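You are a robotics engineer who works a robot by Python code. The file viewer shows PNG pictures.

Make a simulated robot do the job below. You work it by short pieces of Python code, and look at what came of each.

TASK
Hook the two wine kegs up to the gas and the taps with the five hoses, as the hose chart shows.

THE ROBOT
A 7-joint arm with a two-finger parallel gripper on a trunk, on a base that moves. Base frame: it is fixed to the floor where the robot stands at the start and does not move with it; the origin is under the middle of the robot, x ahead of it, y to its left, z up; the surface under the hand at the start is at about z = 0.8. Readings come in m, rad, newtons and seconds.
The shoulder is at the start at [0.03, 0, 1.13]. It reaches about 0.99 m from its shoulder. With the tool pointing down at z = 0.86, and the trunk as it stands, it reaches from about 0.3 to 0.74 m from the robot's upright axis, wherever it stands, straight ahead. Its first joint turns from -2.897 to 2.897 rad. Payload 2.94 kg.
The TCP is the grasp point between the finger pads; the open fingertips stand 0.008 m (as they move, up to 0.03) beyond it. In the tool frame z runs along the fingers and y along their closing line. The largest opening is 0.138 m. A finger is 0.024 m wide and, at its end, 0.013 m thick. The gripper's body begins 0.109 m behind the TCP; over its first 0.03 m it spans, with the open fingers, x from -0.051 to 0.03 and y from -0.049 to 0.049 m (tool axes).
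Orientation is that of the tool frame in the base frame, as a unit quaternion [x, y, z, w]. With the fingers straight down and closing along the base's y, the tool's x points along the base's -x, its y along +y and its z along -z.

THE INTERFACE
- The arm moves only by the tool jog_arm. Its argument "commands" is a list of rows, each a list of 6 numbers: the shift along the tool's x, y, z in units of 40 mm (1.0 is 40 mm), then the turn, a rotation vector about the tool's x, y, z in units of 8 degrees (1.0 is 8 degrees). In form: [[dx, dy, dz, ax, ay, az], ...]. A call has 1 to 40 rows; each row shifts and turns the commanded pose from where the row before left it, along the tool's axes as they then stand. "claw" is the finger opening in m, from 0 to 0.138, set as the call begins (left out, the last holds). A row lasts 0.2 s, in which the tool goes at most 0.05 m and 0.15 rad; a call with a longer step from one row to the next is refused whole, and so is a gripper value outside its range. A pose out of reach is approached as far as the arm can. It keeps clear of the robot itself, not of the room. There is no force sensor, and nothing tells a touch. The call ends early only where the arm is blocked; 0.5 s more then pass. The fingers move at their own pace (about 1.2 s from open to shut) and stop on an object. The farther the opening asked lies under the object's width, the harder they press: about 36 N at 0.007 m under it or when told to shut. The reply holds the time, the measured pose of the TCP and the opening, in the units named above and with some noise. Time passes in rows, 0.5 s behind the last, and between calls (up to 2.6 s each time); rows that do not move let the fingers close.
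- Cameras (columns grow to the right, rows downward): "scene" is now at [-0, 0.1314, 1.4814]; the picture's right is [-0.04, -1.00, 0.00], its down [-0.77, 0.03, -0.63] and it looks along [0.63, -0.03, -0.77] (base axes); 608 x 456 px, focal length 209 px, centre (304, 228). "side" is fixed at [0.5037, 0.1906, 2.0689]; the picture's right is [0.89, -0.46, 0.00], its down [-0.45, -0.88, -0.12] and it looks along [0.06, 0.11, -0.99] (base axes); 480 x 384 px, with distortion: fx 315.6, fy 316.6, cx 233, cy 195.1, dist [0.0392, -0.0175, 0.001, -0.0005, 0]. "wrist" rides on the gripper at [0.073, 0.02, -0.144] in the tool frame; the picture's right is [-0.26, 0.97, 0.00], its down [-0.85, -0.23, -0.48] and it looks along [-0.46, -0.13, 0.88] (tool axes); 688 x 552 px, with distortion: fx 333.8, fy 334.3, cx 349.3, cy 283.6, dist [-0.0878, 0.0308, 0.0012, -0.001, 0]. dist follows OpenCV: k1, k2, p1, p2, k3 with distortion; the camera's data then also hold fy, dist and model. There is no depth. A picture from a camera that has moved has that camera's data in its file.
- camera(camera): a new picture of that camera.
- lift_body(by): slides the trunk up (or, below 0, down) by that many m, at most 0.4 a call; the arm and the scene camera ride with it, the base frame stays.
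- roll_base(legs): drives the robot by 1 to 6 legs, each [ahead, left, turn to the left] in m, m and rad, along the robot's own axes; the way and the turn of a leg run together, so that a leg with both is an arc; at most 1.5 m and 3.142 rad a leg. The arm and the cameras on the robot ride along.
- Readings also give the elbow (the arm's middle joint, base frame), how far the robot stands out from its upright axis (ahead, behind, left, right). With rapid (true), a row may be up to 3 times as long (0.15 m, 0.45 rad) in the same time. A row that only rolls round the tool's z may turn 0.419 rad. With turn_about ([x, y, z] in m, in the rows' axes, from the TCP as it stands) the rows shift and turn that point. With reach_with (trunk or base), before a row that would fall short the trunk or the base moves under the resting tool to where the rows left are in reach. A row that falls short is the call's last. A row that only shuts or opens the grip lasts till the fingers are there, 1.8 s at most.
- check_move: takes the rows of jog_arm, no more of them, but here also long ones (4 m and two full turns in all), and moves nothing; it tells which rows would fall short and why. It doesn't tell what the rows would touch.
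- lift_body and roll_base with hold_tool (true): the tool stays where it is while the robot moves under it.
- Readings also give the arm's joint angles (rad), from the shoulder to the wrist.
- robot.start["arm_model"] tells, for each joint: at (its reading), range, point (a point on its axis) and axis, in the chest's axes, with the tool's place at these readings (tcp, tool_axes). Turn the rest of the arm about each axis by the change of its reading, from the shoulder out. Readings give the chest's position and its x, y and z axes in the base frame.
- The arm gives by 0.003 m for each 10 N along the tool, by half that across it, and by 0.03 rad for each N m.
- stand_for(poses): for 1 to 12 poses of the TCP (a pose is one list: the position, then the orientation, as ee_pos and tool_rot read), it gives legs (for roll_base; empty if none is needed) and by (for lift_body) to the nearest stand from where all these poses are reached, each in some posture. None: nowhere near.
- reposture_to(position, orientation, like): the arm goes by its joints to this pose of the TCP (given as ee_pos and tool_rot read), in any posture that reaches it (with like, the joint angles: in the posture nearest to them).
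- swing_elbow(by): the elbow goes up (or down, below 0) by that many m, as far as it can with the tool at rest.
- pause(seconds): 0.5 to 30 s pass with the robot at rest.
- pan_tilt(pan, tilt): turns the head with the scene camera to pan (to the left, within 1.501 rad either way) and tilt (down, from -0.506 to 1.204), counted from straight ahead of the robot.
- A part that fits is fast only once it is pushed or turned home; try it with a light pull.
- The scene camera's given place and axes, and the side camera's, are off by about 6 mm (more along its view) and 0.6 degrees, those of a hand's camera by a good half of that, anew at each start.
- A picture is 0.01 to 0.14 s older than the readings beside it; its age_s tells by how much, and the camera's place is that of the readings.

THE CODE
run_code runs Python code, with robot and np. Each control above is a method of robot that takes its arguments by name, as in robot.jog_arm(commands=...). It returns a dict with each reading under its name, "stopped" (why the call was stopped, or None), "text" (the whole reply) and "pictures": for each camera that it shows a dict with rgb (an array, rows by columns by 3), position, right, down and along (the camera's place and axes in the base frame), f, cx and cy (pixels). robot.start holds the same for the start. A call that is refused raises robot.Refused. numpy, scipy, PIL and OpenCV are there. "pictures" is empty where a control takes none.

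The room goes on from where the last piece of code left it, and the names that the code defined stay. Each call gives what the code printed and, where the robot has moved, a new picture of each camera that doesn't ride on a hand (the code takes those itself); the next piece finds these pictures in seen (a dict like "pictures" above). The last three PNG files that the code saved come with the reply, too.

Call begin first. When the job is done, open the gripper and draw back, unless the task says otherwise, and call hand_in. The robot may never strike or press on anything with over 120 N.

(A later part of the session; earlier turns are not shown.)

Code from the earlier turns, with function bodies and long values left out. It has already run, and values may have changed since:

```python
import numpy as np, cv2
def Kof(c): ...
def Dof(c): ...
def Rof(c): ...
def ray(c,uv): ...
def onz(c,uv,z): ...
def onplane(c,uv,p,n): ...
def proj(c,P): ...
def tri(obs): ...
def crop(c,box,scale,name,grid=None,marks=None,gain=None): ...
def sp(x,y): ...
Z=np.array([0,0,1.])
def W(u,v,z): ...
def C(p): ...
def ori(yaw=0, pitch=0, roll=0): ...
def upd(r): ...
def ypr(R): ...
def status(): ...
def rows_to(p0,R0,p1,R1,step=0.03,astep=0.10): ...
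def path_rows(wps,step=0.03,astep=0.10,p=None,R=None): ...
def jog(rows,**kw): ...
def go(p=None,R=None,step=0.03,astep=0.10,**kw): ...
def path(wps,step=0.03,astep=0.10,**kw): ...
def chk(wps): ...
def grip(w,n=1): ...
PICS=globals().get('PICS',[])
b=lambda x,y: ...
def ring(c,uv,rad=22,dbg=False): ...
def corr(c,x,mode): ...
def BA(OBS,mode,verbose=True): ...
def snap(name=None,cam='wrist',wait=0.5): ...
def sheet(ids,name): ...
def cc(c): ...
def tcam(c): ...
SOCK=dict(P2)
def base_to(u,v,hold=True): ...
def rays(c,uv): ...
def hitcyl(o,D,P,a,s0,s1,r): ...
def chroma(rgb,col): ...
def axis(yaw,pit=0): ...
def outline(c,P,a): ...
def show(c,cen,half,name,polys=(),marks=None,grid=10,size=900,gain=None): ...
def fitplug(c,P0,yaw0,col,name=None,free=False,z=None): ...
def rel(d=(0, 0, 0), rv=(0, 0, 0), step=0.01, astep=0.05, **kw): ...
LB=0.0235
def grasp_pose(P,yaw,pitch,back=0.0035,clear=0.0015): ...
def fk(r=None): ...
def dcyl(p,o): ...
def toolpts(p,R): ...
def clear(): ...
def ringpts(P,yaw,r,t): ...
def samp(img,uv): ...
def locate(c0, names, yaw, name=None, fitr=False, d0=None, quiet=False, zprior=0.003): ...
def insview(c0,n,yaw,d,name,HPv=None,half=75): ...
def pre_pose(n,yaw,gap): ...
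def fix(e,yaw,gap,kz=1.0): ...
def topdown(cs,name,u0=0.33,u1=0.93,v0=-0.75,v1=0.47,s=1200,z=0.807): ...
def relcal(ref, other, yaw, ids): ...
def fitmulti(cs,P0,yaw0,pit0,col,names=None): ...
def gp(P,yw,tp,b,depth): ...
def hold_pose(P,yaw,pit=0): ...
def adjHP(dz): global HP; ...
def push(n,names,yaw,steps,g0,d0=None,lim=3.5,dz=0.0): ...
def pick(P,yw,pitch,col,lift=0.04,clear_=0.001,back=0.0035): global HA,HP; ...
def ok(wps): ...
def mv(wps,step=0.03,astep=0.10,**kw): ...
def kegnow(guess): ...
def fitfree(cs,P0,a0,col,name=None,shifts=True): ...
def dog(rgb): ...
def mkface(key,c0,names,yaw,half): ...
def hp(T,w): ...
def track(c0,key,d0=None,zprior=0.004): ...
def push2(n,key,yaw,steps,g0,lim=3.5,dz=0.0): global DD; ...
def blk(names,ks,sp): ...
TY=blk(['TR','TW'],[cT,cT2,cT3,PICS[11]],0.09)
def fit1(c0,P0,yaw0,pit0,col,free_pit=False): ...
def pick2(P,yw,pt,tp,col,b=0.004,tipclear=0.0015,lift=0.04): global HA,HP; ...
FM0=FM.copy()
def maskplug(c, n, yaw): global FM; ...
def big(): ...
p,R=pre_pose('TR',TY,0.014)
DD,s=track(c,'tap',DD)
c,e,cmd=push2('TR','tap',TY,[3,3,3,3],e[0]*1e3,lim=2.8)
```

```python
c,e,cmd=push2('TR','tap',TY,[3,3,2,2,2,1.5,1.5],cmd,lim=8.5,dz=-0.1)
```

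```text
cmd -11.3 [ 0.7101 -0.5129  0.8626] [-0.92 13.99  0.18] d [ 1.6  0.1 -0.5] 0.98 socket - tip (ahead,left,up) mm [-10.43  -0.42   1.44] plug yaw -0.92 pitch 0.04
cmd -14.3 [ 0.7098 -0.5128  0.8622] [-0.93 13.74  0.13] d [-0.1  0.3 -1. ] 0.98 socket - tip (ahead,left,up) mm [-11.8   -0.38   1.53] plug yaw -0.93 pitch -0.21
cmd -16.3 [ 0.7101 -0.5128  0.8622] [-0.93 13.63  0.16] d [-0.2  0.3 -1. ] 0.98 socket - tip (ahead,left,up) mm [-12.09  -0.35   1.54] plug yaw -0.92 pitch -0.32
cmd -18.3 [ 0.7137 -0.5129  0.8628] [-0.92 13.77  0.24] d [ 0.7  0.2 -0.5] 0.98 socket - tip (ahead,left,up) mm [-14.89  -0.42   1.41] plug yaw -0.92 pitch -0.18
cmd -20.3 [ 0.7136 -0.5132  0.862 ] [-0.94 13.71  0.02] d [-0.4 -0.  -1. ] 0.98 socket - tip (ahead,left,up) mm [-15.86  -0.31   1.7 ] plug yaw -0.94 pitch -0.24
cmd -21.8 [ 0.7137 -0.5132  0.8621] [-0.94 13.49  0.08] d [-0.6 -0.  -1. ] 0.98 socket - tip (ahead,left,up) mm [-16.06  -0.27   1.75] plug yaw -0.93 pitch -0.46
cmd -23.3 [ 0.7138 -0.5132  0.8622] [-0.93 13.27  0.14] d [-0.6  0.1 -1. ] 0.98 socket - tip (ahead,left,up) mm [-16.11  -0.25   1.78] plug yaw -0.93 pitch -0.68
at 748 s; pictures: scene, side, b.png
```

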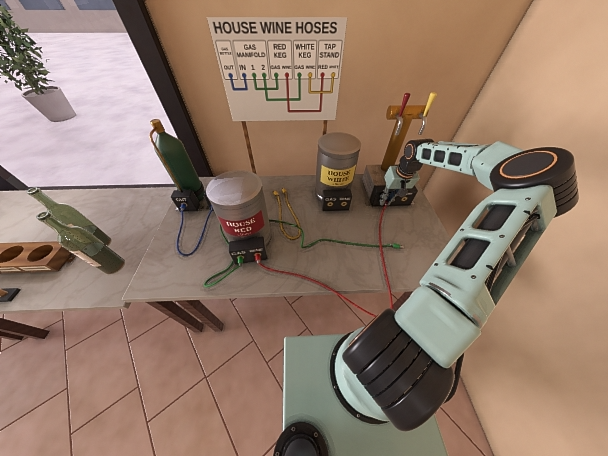

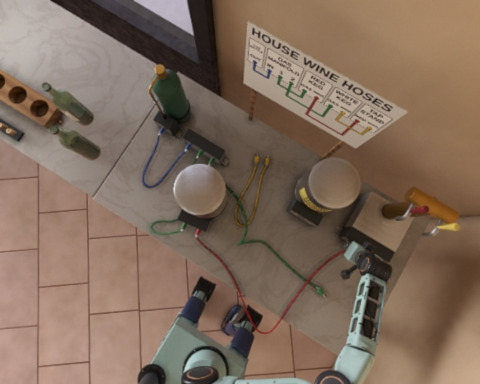

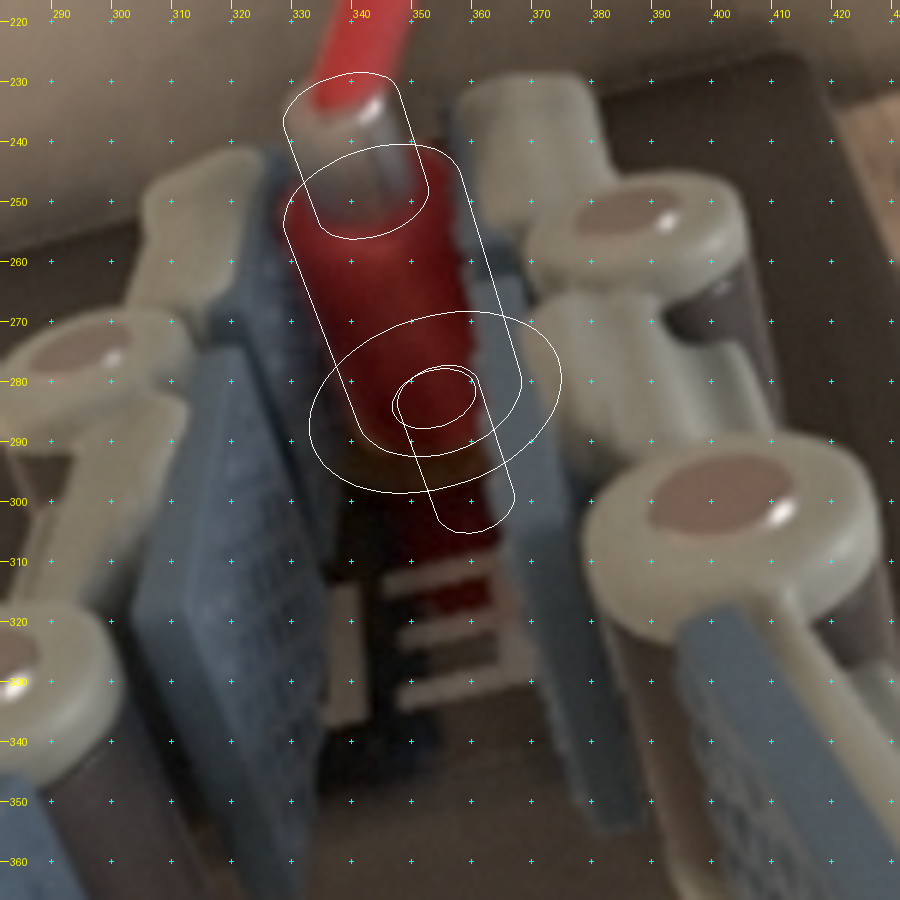

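```python
c,e,cmd=push2('TR','tap',TY,[-7.5,-3.5],cmd,lim=20,dz=-0.1)
if e[0]<-0.0140:
    rel(axis(TY)*0.0035); grip(0.030,2); rel(Z*0.055-axis(TY)*0.008); c=snap('w.png'); status()
    show(c,proj(cc(c),SOCK['TR']-axis(TY)*0.012),60,'a.png',outline(cc(c),SOCK['TR']+DD-axis(TY)*LB/2,axis(TY)),gain=0.8)
```

```text
cmd -15.8 [ 0.7137 -0.5132  0.862 ] [-0.82 13.74  0.11] d [-0.3 -0.  -1.1] 0.98 socket - tip (ahead,left,up) mm [-15.89  -0.34   1.62] plug yaw -0.82 pitch -0.22
cmd -12.3 [ 0.7133 -0.5133  0.8617] [-0.9  14.33  0.08] d [-0.5 -0.1 -1.1] 0.98 socket - tip (ahead,left,up) mm [-15.85  -0.32   1.56] plug yaw -0.90 pitch 0.38
t 753.9 uvz [ 0.7067 -0.5141  0.9161] ypr [-0.89 14.    0.17] w 0.0301 q [0.997, 1.059, 0.988, 1.368, -0.925, 0.946, 0.096] elb [ 0.307 -0.508  1.289] base [0.2007, -0.1712, 0.545] trunk [-0.35, 0.103]
at 754 s; pictures: scene, side, b.png, w.png, a.png
```

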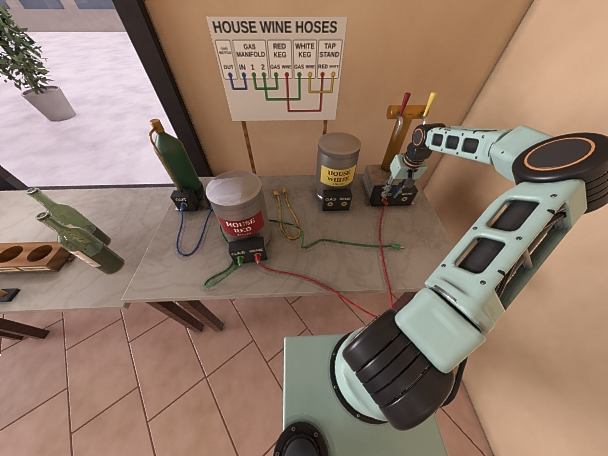

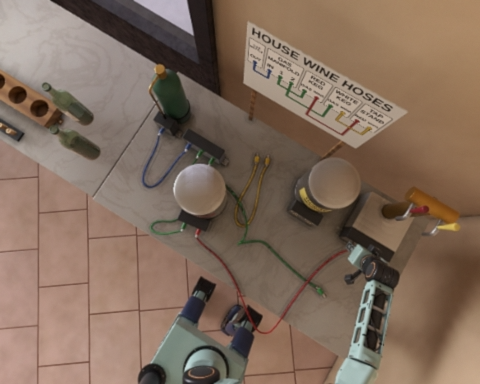

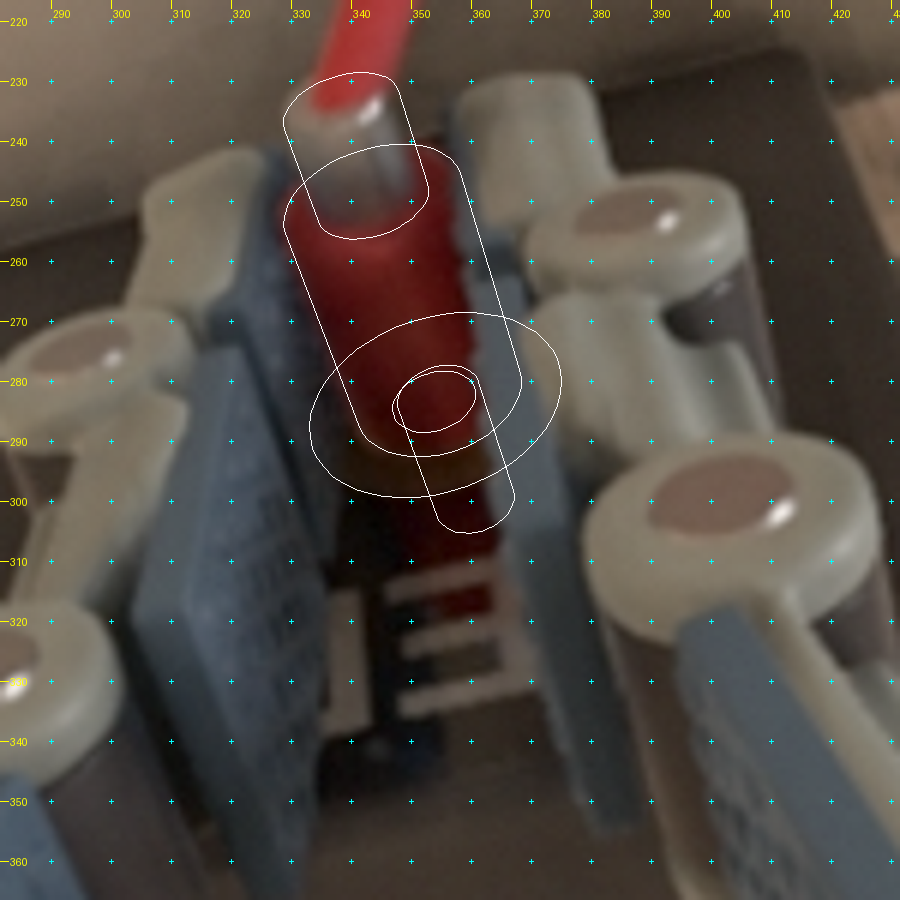

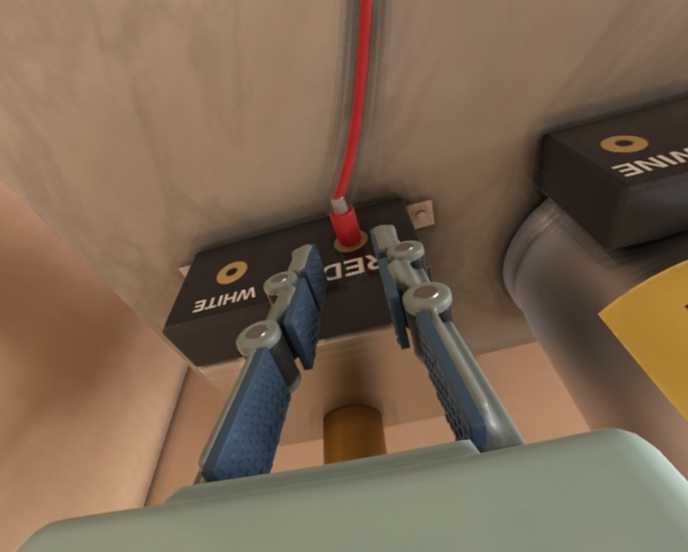

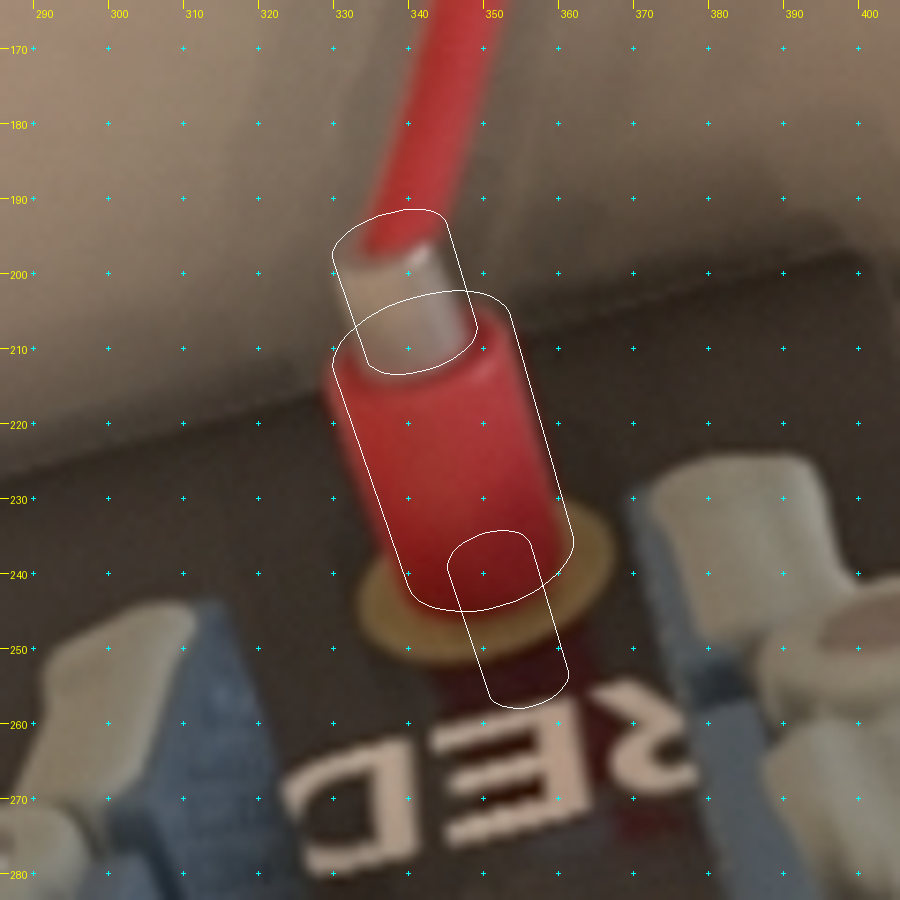

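```python
mv([(W(0.66,-0.51,0.99),ori(0,10)),(W(0.56,-0.42,1.02),ori(-60,0))],claw=0.10)
c=snap('w.png'); topdown([c],'a.png',0.33,0.80,-0.70,0.05,s=1400)
```

```text
err (array([-0.0002,  0.0031, -0.0007]), array([ 0.3058, -0.1947, -0.0831]))
t 757.1 uvz [ 0.5598 -0.4169  1.0193] ypr [-59.92   0.19  -0.31] w 0.0994 q [1.065, 0.569, 0.976, 1.752, -0.531, 1.107, 1.121] elb [ 0.232 -0.421  1.425] base [0.2007, -0.1712, 0.545] trunk [-0.35, 0.103]
at 758 s; pictures: scene, side, w.png, a.png
```

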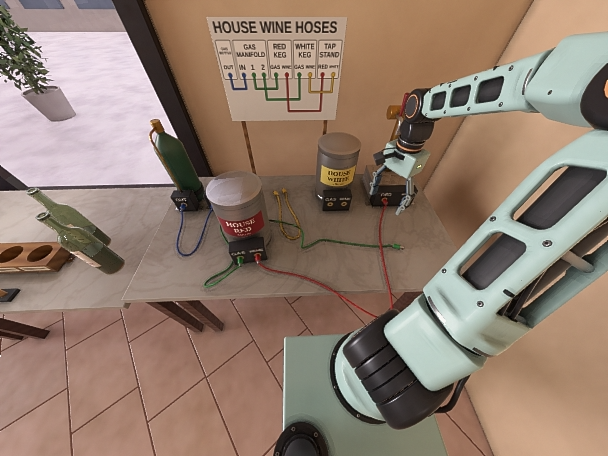

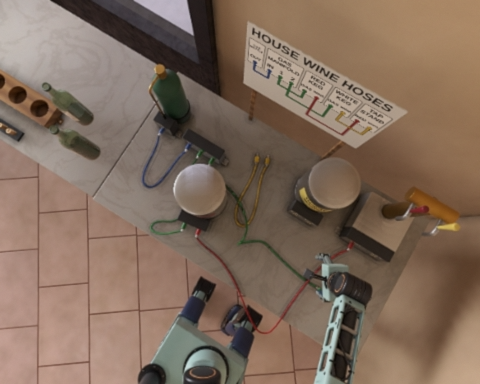

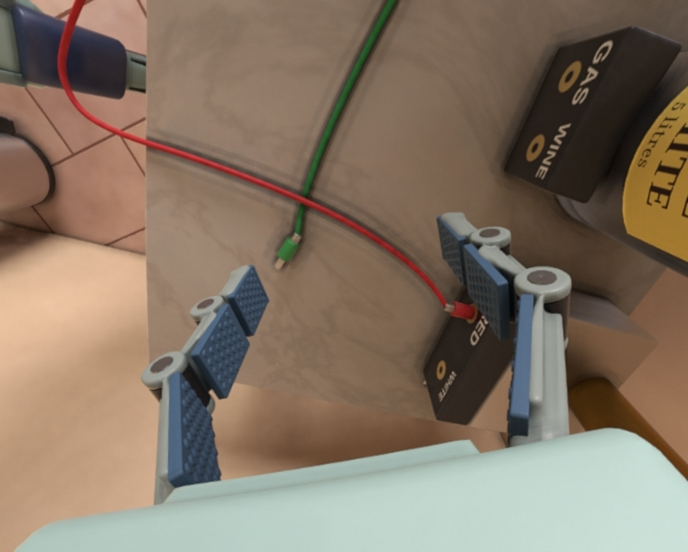

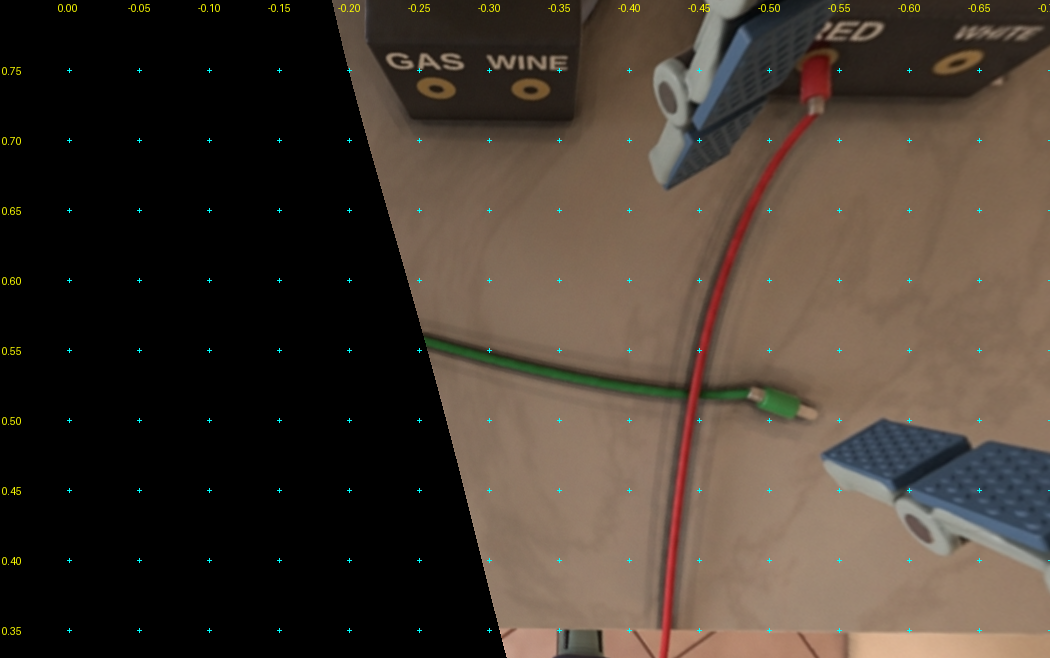

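```python
cA=PICS[-1]
mv([(W(0.535,-0.355,0.88),ori(-100,0))],claw=0.03)
c=snap('w.png'); topdown([c],'a.png',0.42,0.66,-0.56,-0.20,s=2500,z=0.804); topdown([cA],'b.png',0.42,0.66,-0.56,-0.20,s=2500,z=0.804)
```

```text
t 759.4 uvz [ 0.5353 -0.356   0.8804] ypr [-100.14   -0.13    0.19] w 0.0297 q [0.754, 0.63, 0.639, 2.012, -0.585, 0.684, 1.997] elb [ 0.291 -0.397  1.404] base [0.2007, -0.1712, 0.545] trunk [-0.35, 0.103]
at 760 s; pictures: scene, side, w.png, a.png, b.png
```

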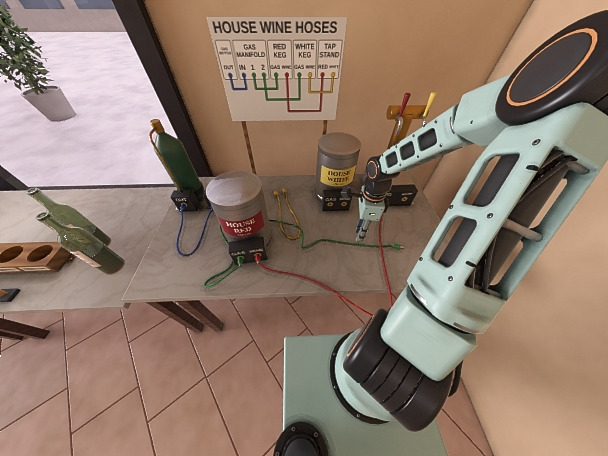

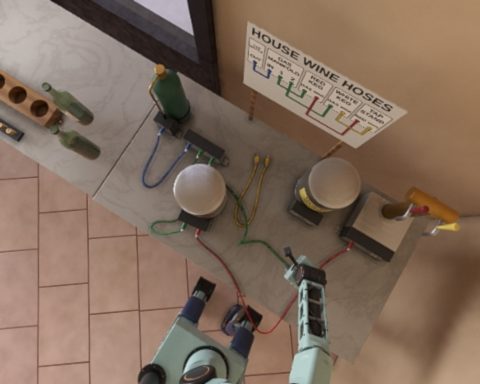

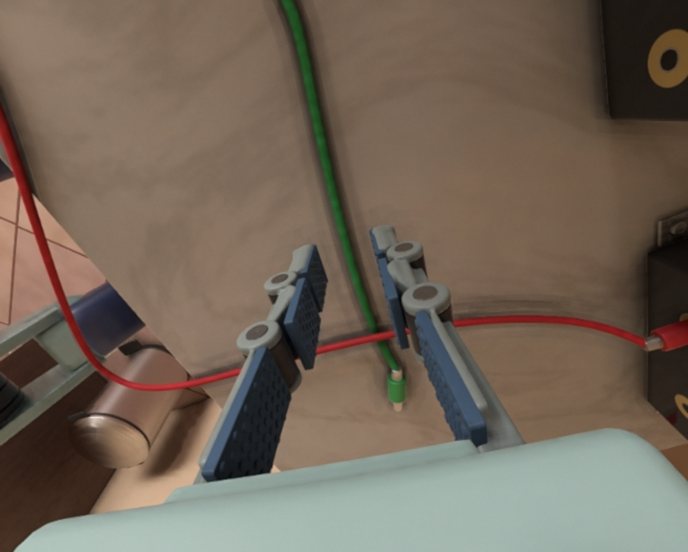

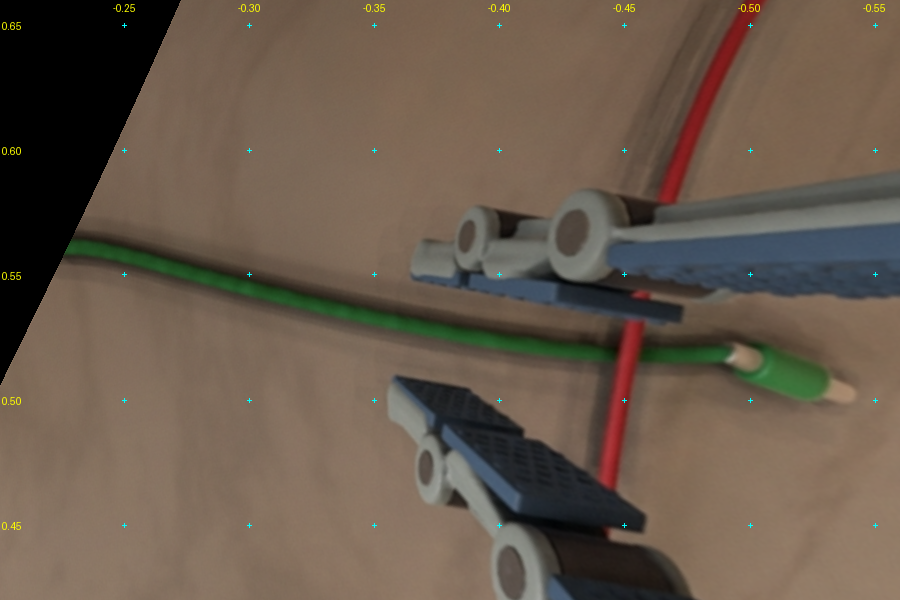

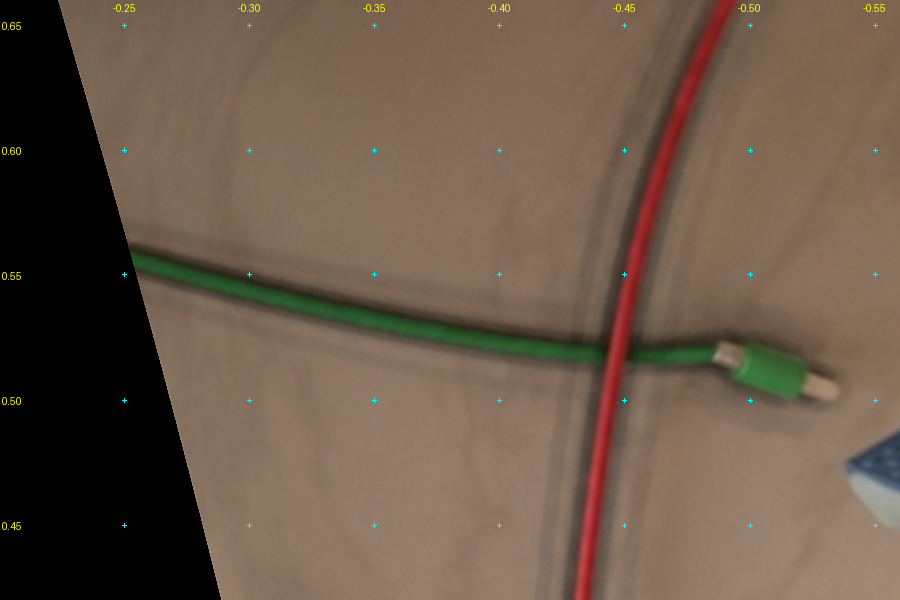

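```python
go(W(0.532,-0.355,0.8305),ori(-101,0),step=0.01); status(); grip(0.0,2); status()
rel(Z*0.004); rel(-axis(-95)*0.09,step=0.008); c=snap('w.png'); status()
topdown([c],'a.png',0.42,0.66,-0.56,-0.15,s=2400,z=0.804)
```

```text
t 761.4 uvz [ 0.5317 -0.3557  0.8297] ypr [-101.03    0.35    0.1 ] w 0.0297 q [0.67, 0.724, 0.536, 2.021, -0.681, 0.576, 2.094] elb [ 0.322 -0.399  1.379] base [0.2007, -0.1712, 0.545] trunk [-0.35, 0.103]
t 762.4 uvz [ 0.5317 -0.3554  0.8302] ypr [-101.03    0.35    0.1 ] w 0.0045 q [0.67, 0.724, 0.536, 2.021, -0.679, 0.576, 2.094] elb [ 0.322 -0.399  1.379] base [0.2007, -0.1712, 0.545] trunk [-0.35, 0.103]
t 766.6 uvz [ 0.5408 -0.2655  0.8324] ypr [-101.03    0.35    0.1 ] w 0.0045 q [0.482, 0.714, 0.559, 2.039, -0.695, 0.581, 2.316] elb [ 0.345 -0.357  1.381] base [0.2007, -0.1712, 0.545] trunk [-0.35, 0.103]
at 767 s; pictures: scene, side, w.png, a.png
```

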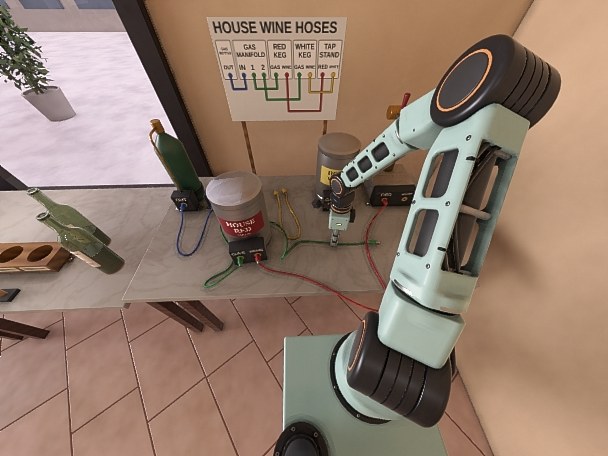

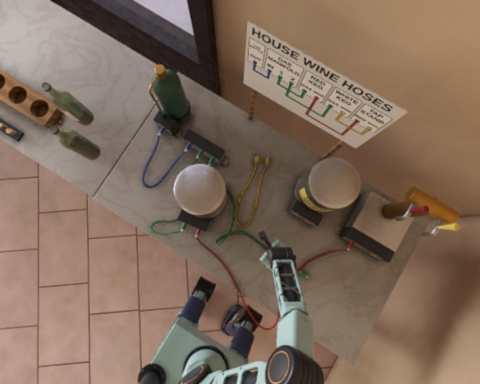

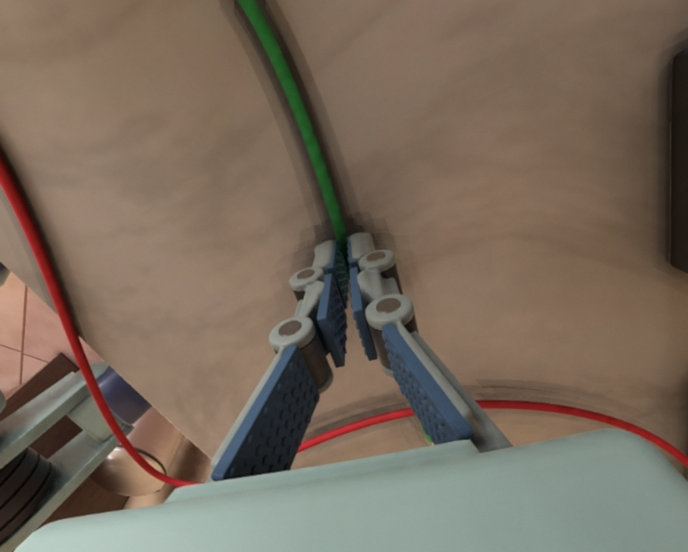

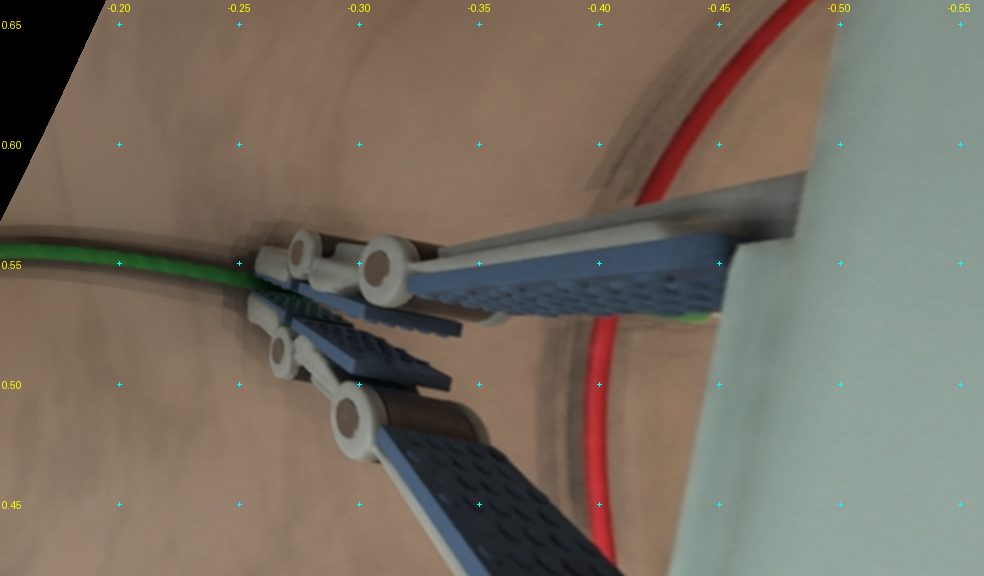

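```python
rel(-axis(-95)*0.04,step=0.008); c=snap('w.png'); status(); big()
```

```text
t 768.6 uvz [ 0.5432 -0.2259  0.8338] ypr [-100.87    0.35    0.1 ] w 0.0045 q [0.375, 0.716, 0.546, 2.023, -0.675, 0.586, 2.393] elb [ 0.354 -0.331  1.382] base [0.2007, -0.1712, 0.545] trunk [-0.35, 0.103]
at 769 s; pictures: scene, side, w.png, sc.png, s.png
```

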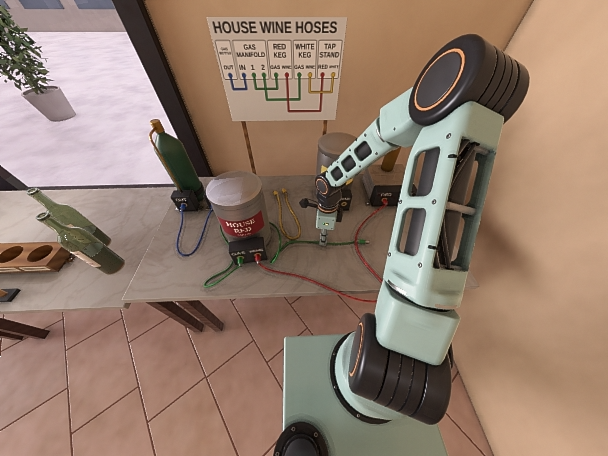

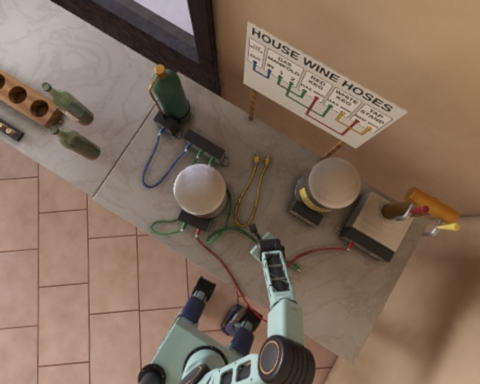

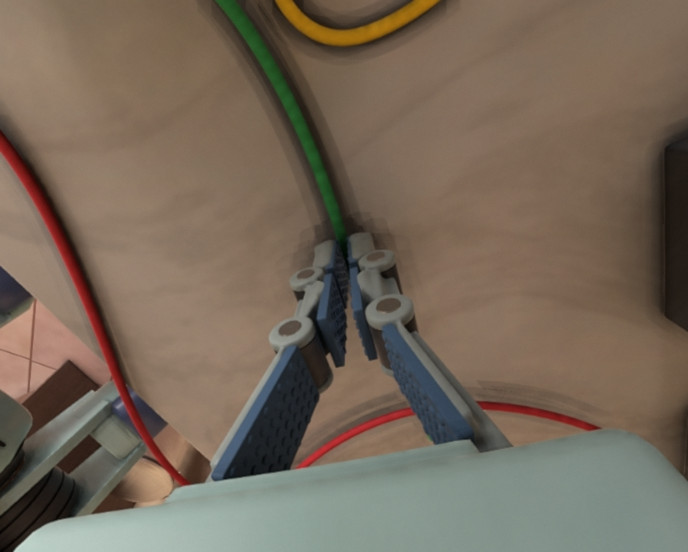

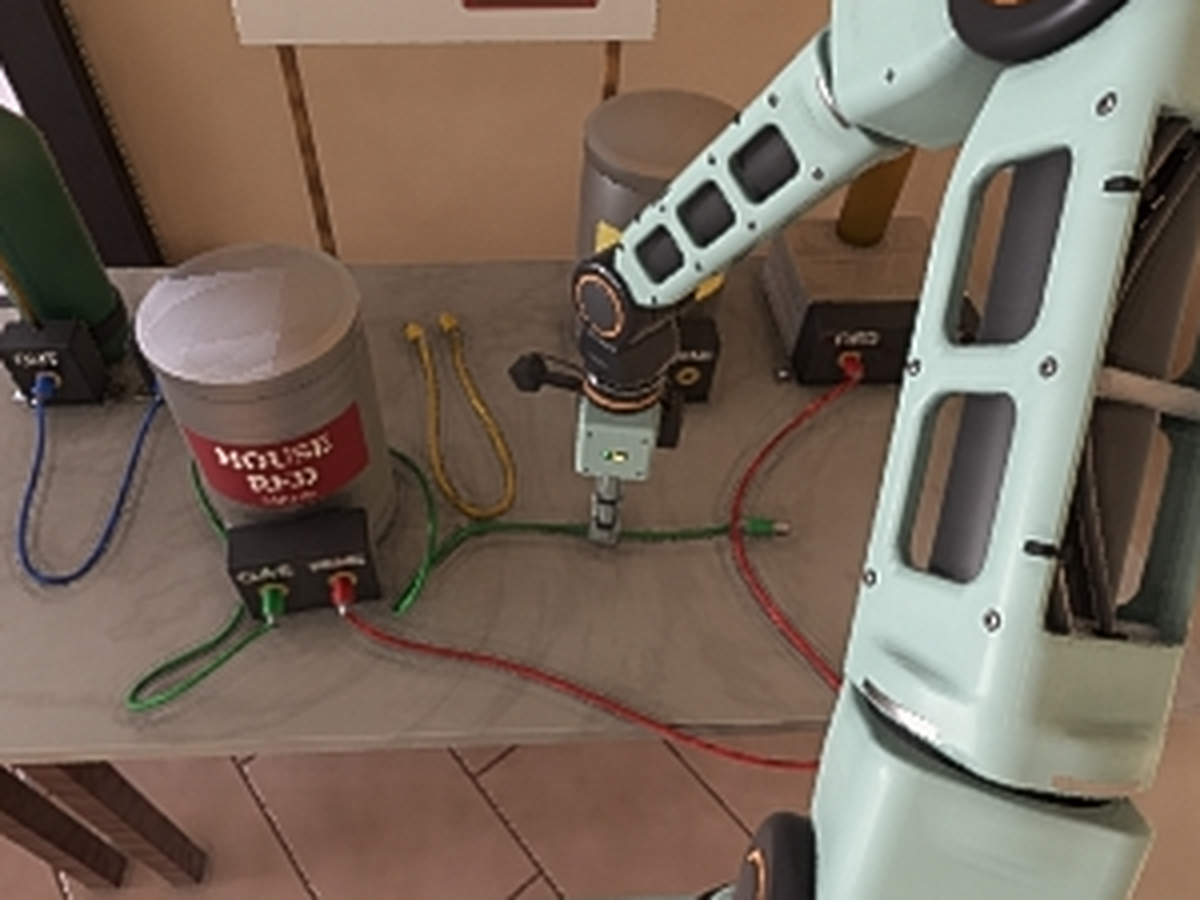

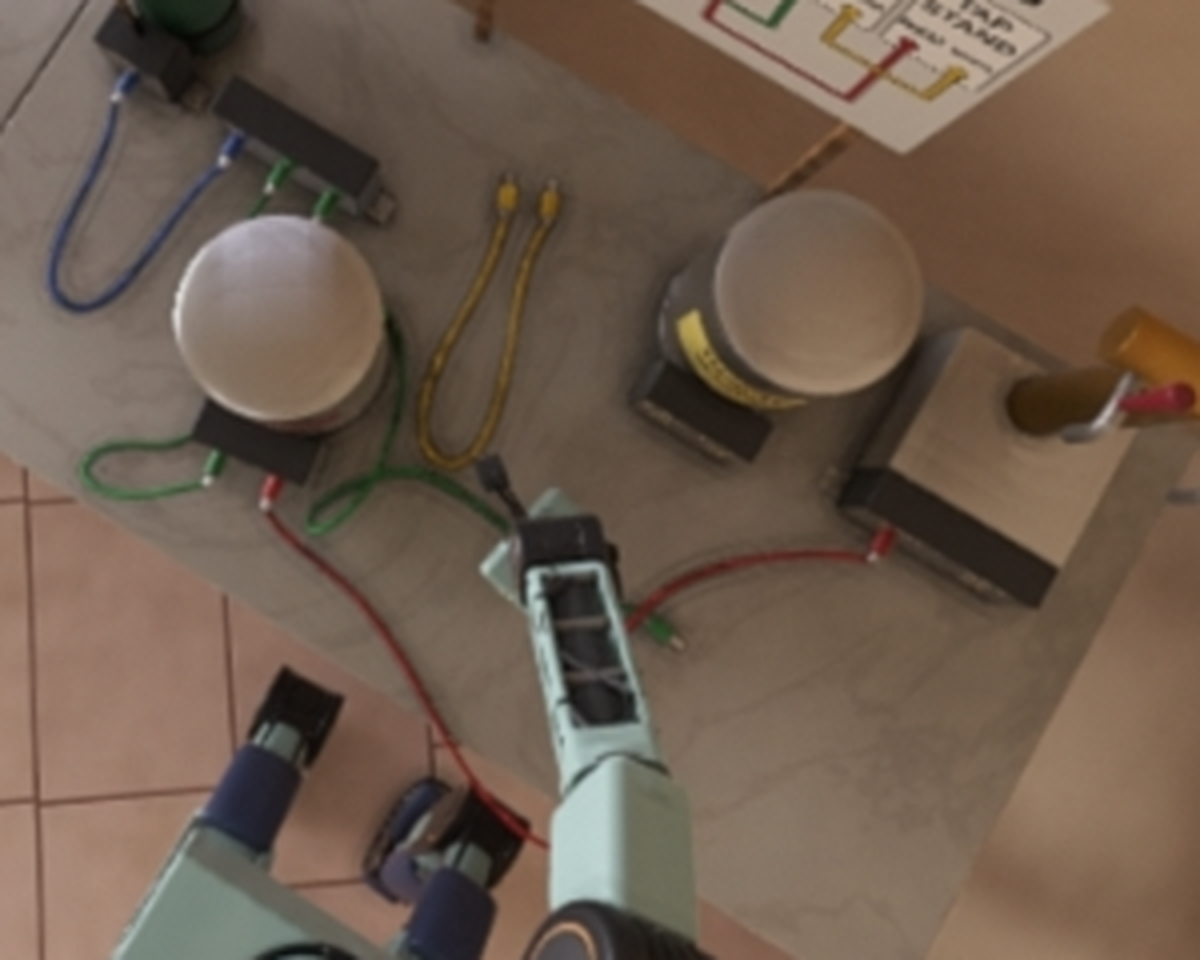

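```python
rel(axis(-95)*0.015,step=0.008); rel(-Z*0.003); grip(0.03,2); rel(Z*0.06)
mv([(W(0.50,-0.33,0.97),ori(-20,0))],claw=0.08); cA=snap('w.png')
mv([(W(0.47,-0.42,0.95),ori(0,0))]); cB=snap()
topdown([cA],'a.png',0.25,0.76,-0.70,-0.10,s=1500,z=0.81); topdown([cB],'b.png',0.25,0.76,-0.70,-0.10,s=1500,z=0.81)
```

```text
t 775.8 uvz [ 0.5008 -0.3303  0.9691] ypr [-20.31   0.15   0.33] w 0.0797 q [1.169, 0.559, 1.196, 2.1, -0.658, 0.927, 0.74] elb [ 0.216 -0.421  1.429] base [0.2007, -0.1712, 0.545] trunk [-0.35, 0.103]
err (array([ 0.0008, -0.0022,  0.0026]), array([-0.2834,  0.1574, -0.5104]))
t 777.6 uvz [ 0.4708 -0.4222  0.9526] ypr [ 0.51 -0.16  0.28] w 0.0797 q [1.419, 0.668, 1.236, 2.105, -0.791, 0.958, 0.244] elb [ 0.174 -0.472  1.404] base [0.2007, -0.1712, 0.545] trunk [-0.35, 0.103]
at 778 s; pictures: scene, side, w.png, a.png, b.png
```

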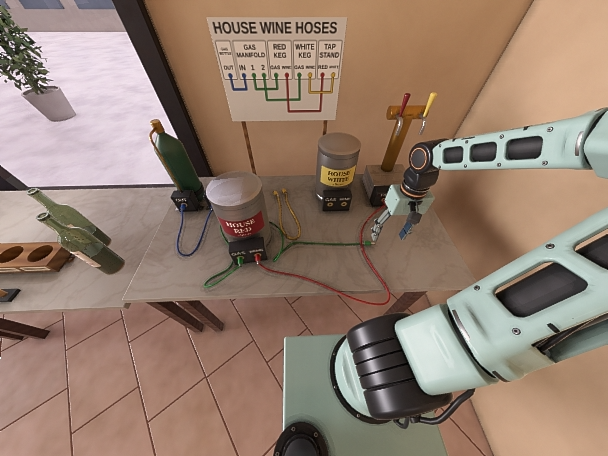

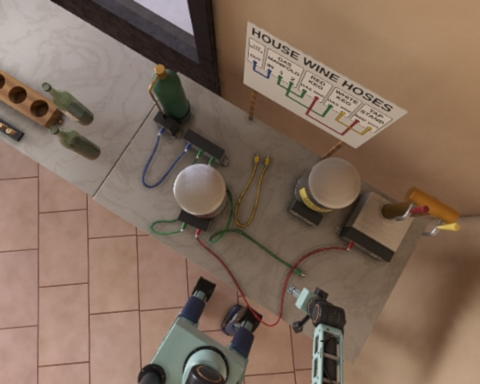

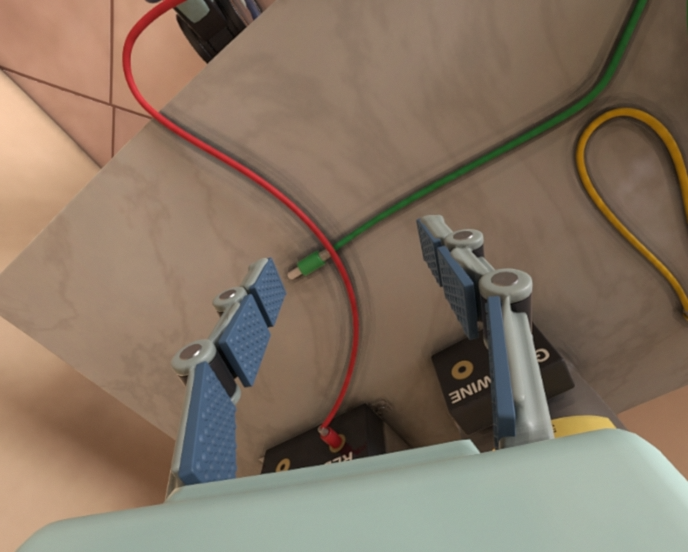

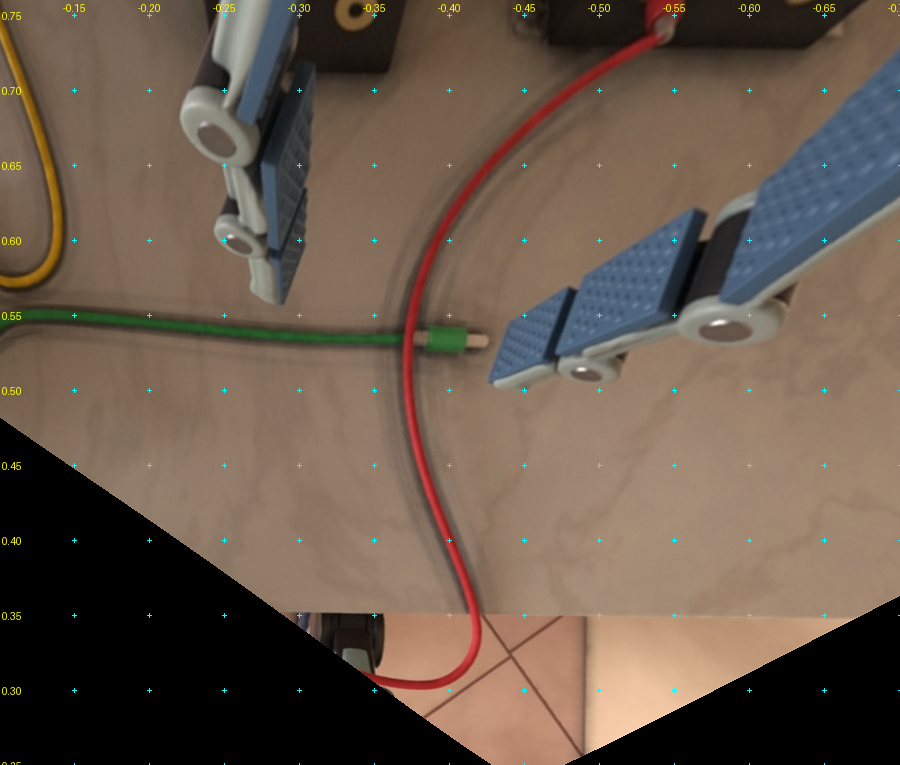

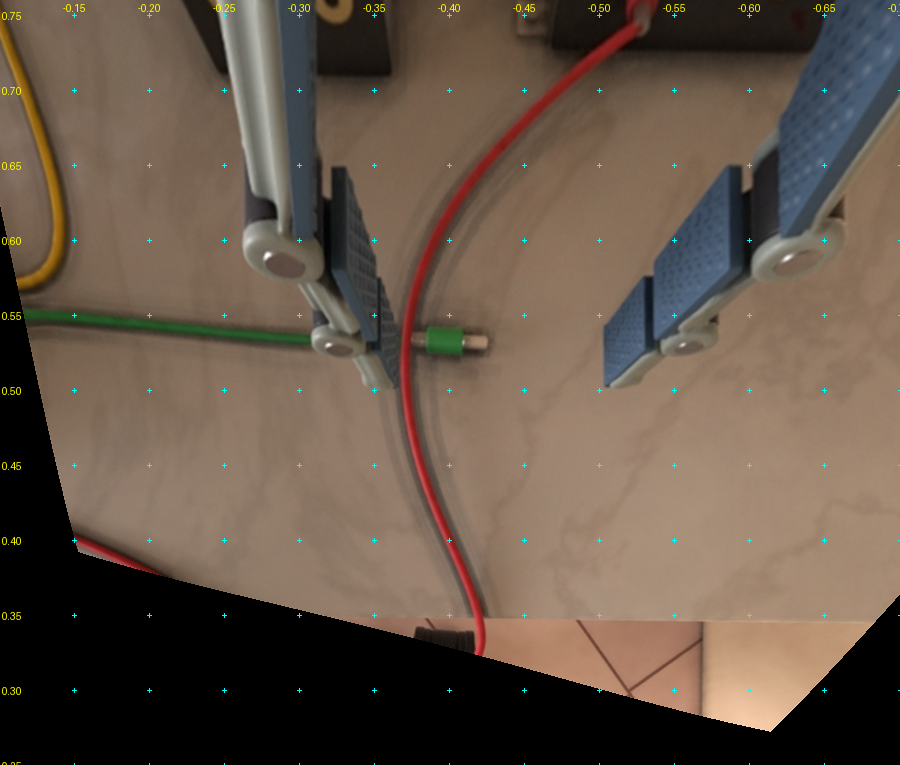

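```python
mv([(W(0.46,-0.379,0.87),ori(14,0))],claw=0.03)
go(W(0.46,-0.379,0.832),ori(14,0),step=0.01); status(); grip(0.0,2); status()
rel(Z*0.035,step=0.01)
mv([(W(0.455,-0.53,0.865),ori(-12,0))],step=0.012); c=snap('w.png'); big()
```

```text
err (array([-0.0019,  0.0032, -0.0023]), array([ 0.   ,  0.   , -0.151]))
t 779.3 uvz [ 0.4581 -0.3758  0.8677] ypr [14.15 -0.    0.  ] w 0.0295 q [1.223, 0.764, 1.061, 2.243, -1.04, 0.777, 0.312] elb [ 0.225 -0.487  1.379] base [0.2007, -0.1712, 0.545] trunk [-0.35, 0.103]
t 780.5 uvz [ 0.4607 -0.3799  0.8333] ypr [13.49 -0.06  0.15] w 0.0295 q [1.155, 0.831, 0.956, 2.227, -1.141, 0.726, 0.38] elb [ 0.246 -0.496  1.356] base [0.2007, -0.1712, 0.545] trunk [-0.35, 0.103]
t 781.8 uvz [ 0.4608 -0.3799  0.8329] ypr [13.49 -0.06  0.15] w 0.006 q [1.154, 0.831, 0.956, 2.227, -1.141, 0.724, 0.382] elb [ 0.246 -0.496  1.356] base [0.2007, -0.1712, 0.545] trunk [-0.35, 0.103]
t 786.7 uvz [ 0.4548 -0.53    0.8666] ypr [-12.09  -0.04  -0.23] w 0.0044 q [1.405, 0.831, 0.948, 1.99, -0.944, 0.84, 0.288] elb [ 0.179 -0.525  1.358] base [0.2007, -0.1712, 0.545] trunk [-0.35, 0.103]
at 790 s; pictures: scene, side, w.png, sc.png, s.png
```

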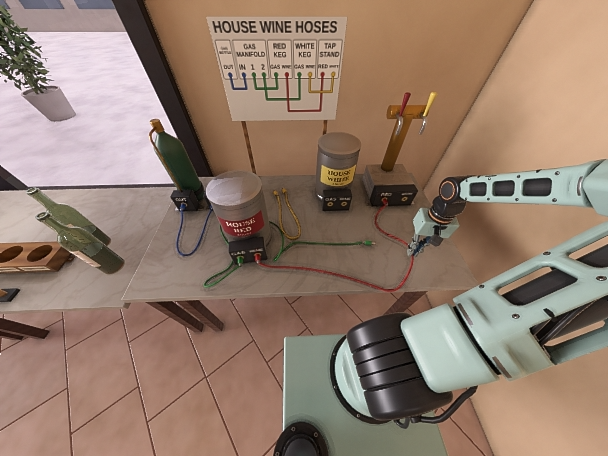

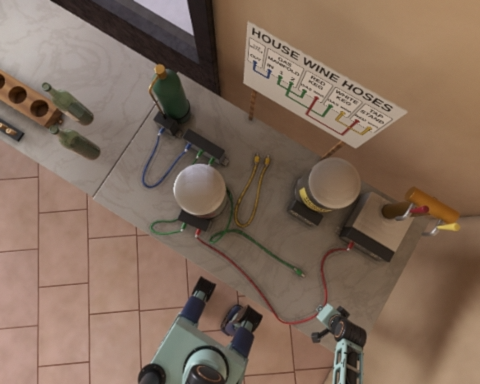

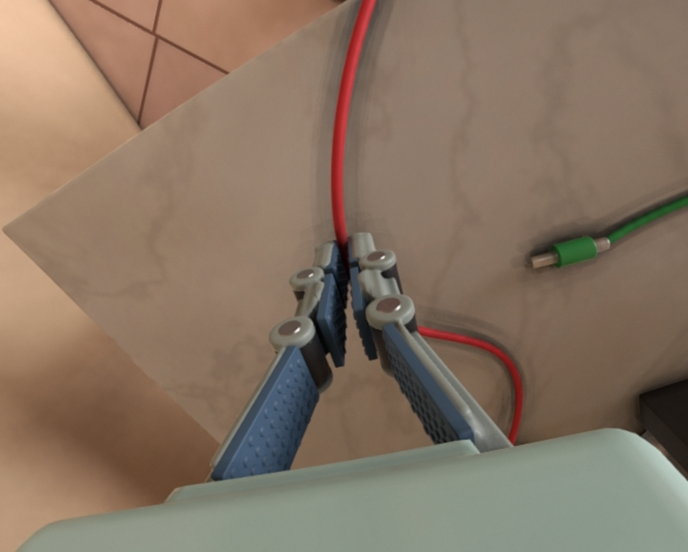

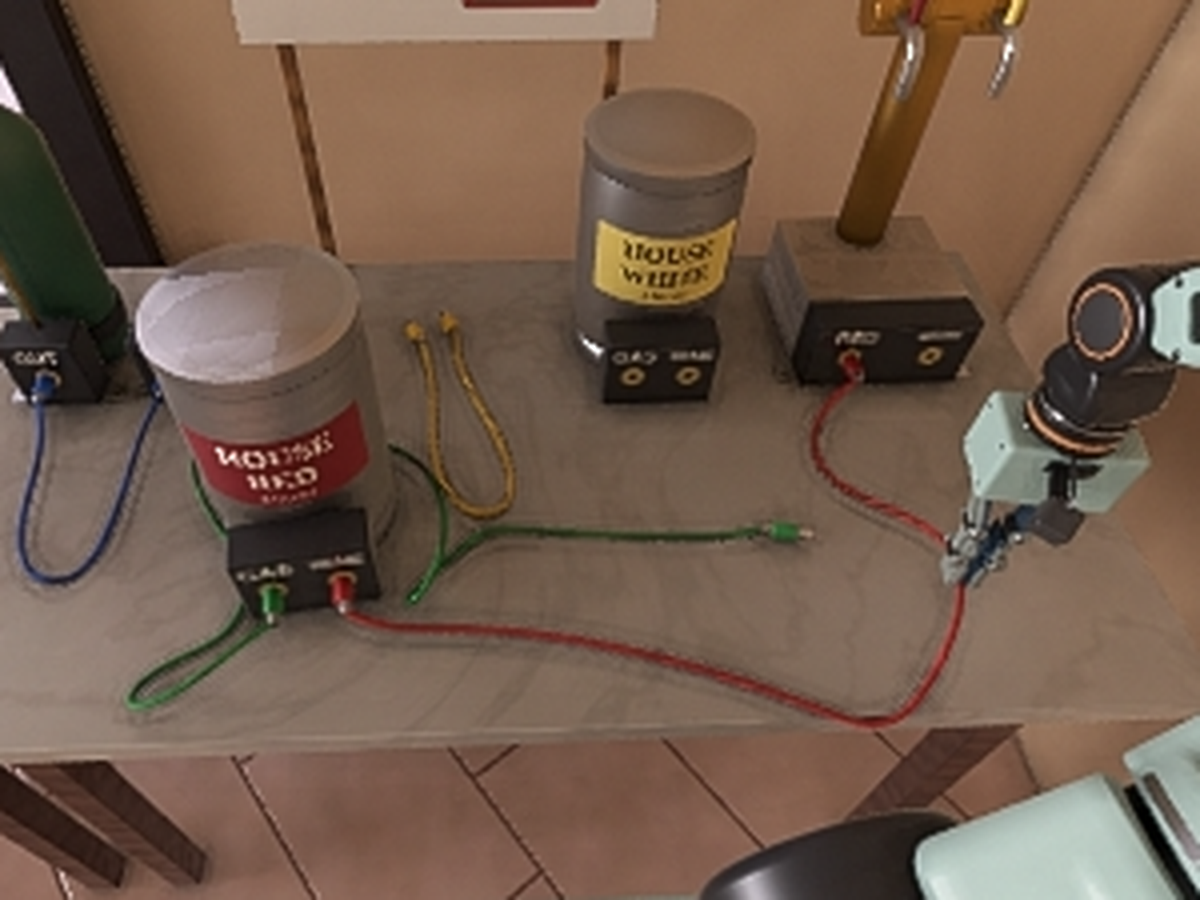

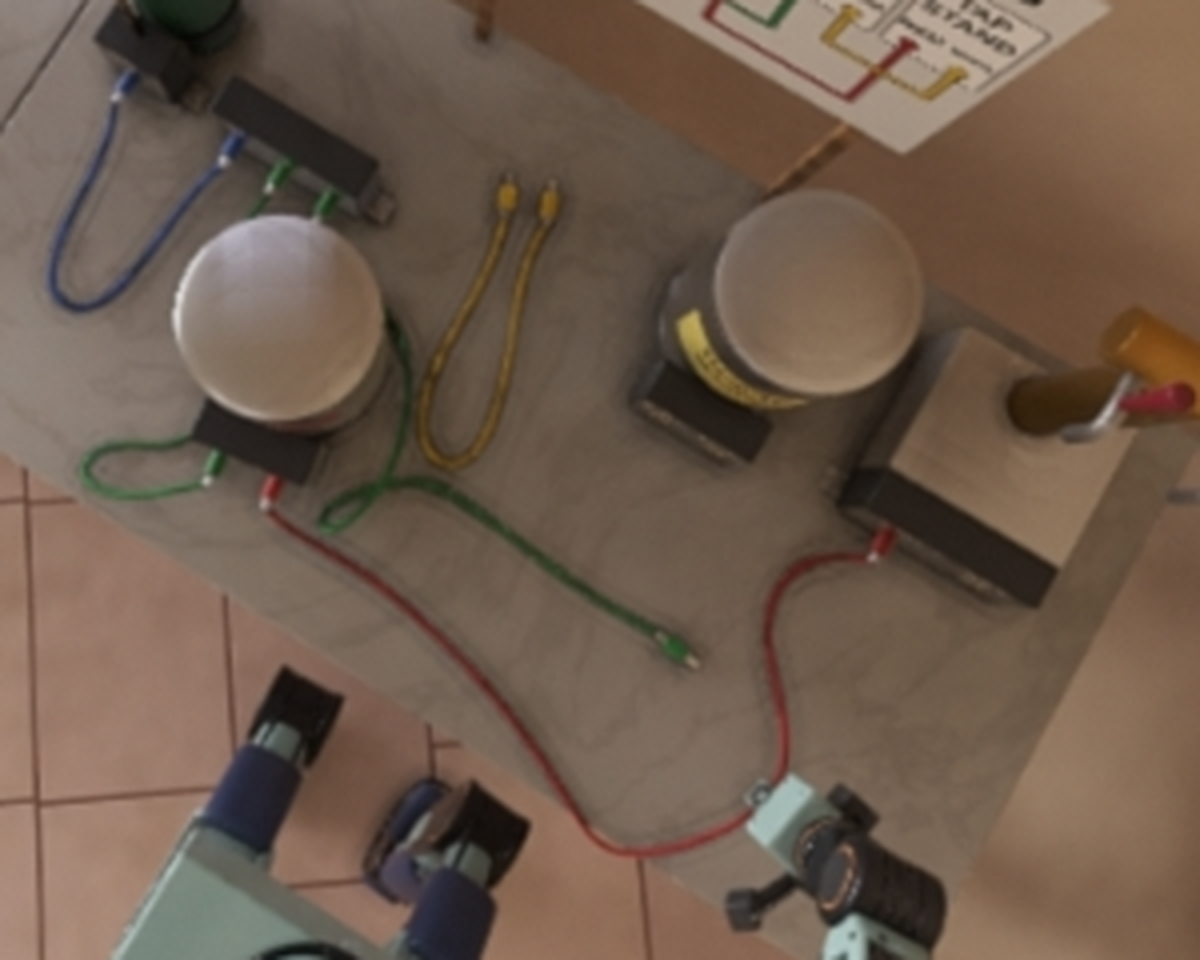

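```python
mv([(W(0.44,-0.505,0.85),ori(-8,0)),(W(0.44,-0.50,0.832),ori(-8,0))],step=0.008)
grip(0.03,2); rel(Z*0.06)
mv([(W(0.53,-0.39,0.90),ori(-90,12))],claw=0.04); c=snap('w.png')
topdown([c],'a.png',0.40,0.70,-0.60,-0.20,s=2000,z=0.809)
```

```text
t 794.9 uvz [ 0.4397 -0.5007  0.8311] ypr [-8.   -0.02 -0.11] w 0.0039 q [1.363, 0.85, 0.89, 2.096, -1.054, 0.738, 0.363] elb [ 0.191 -0.525  1.351] base [0.2007, -0.1712, 0.545] trunk [-0.35, 0.103]
t 801.0 uvz [ 0.5301 -0.3906  0.8997] ypr [-89.97  11.66   0.04] w 0.0397 q [0.723, 0.583, 0.656, 2.04, -0.836, 0.775, 2.058] elb [ 0.287 -0.384  1.416] base [0.2007, -0.1712, 0.545] trunk [-0.35, 0.103]
at 801 s; pictures: scene, side, w.png, a.png
```

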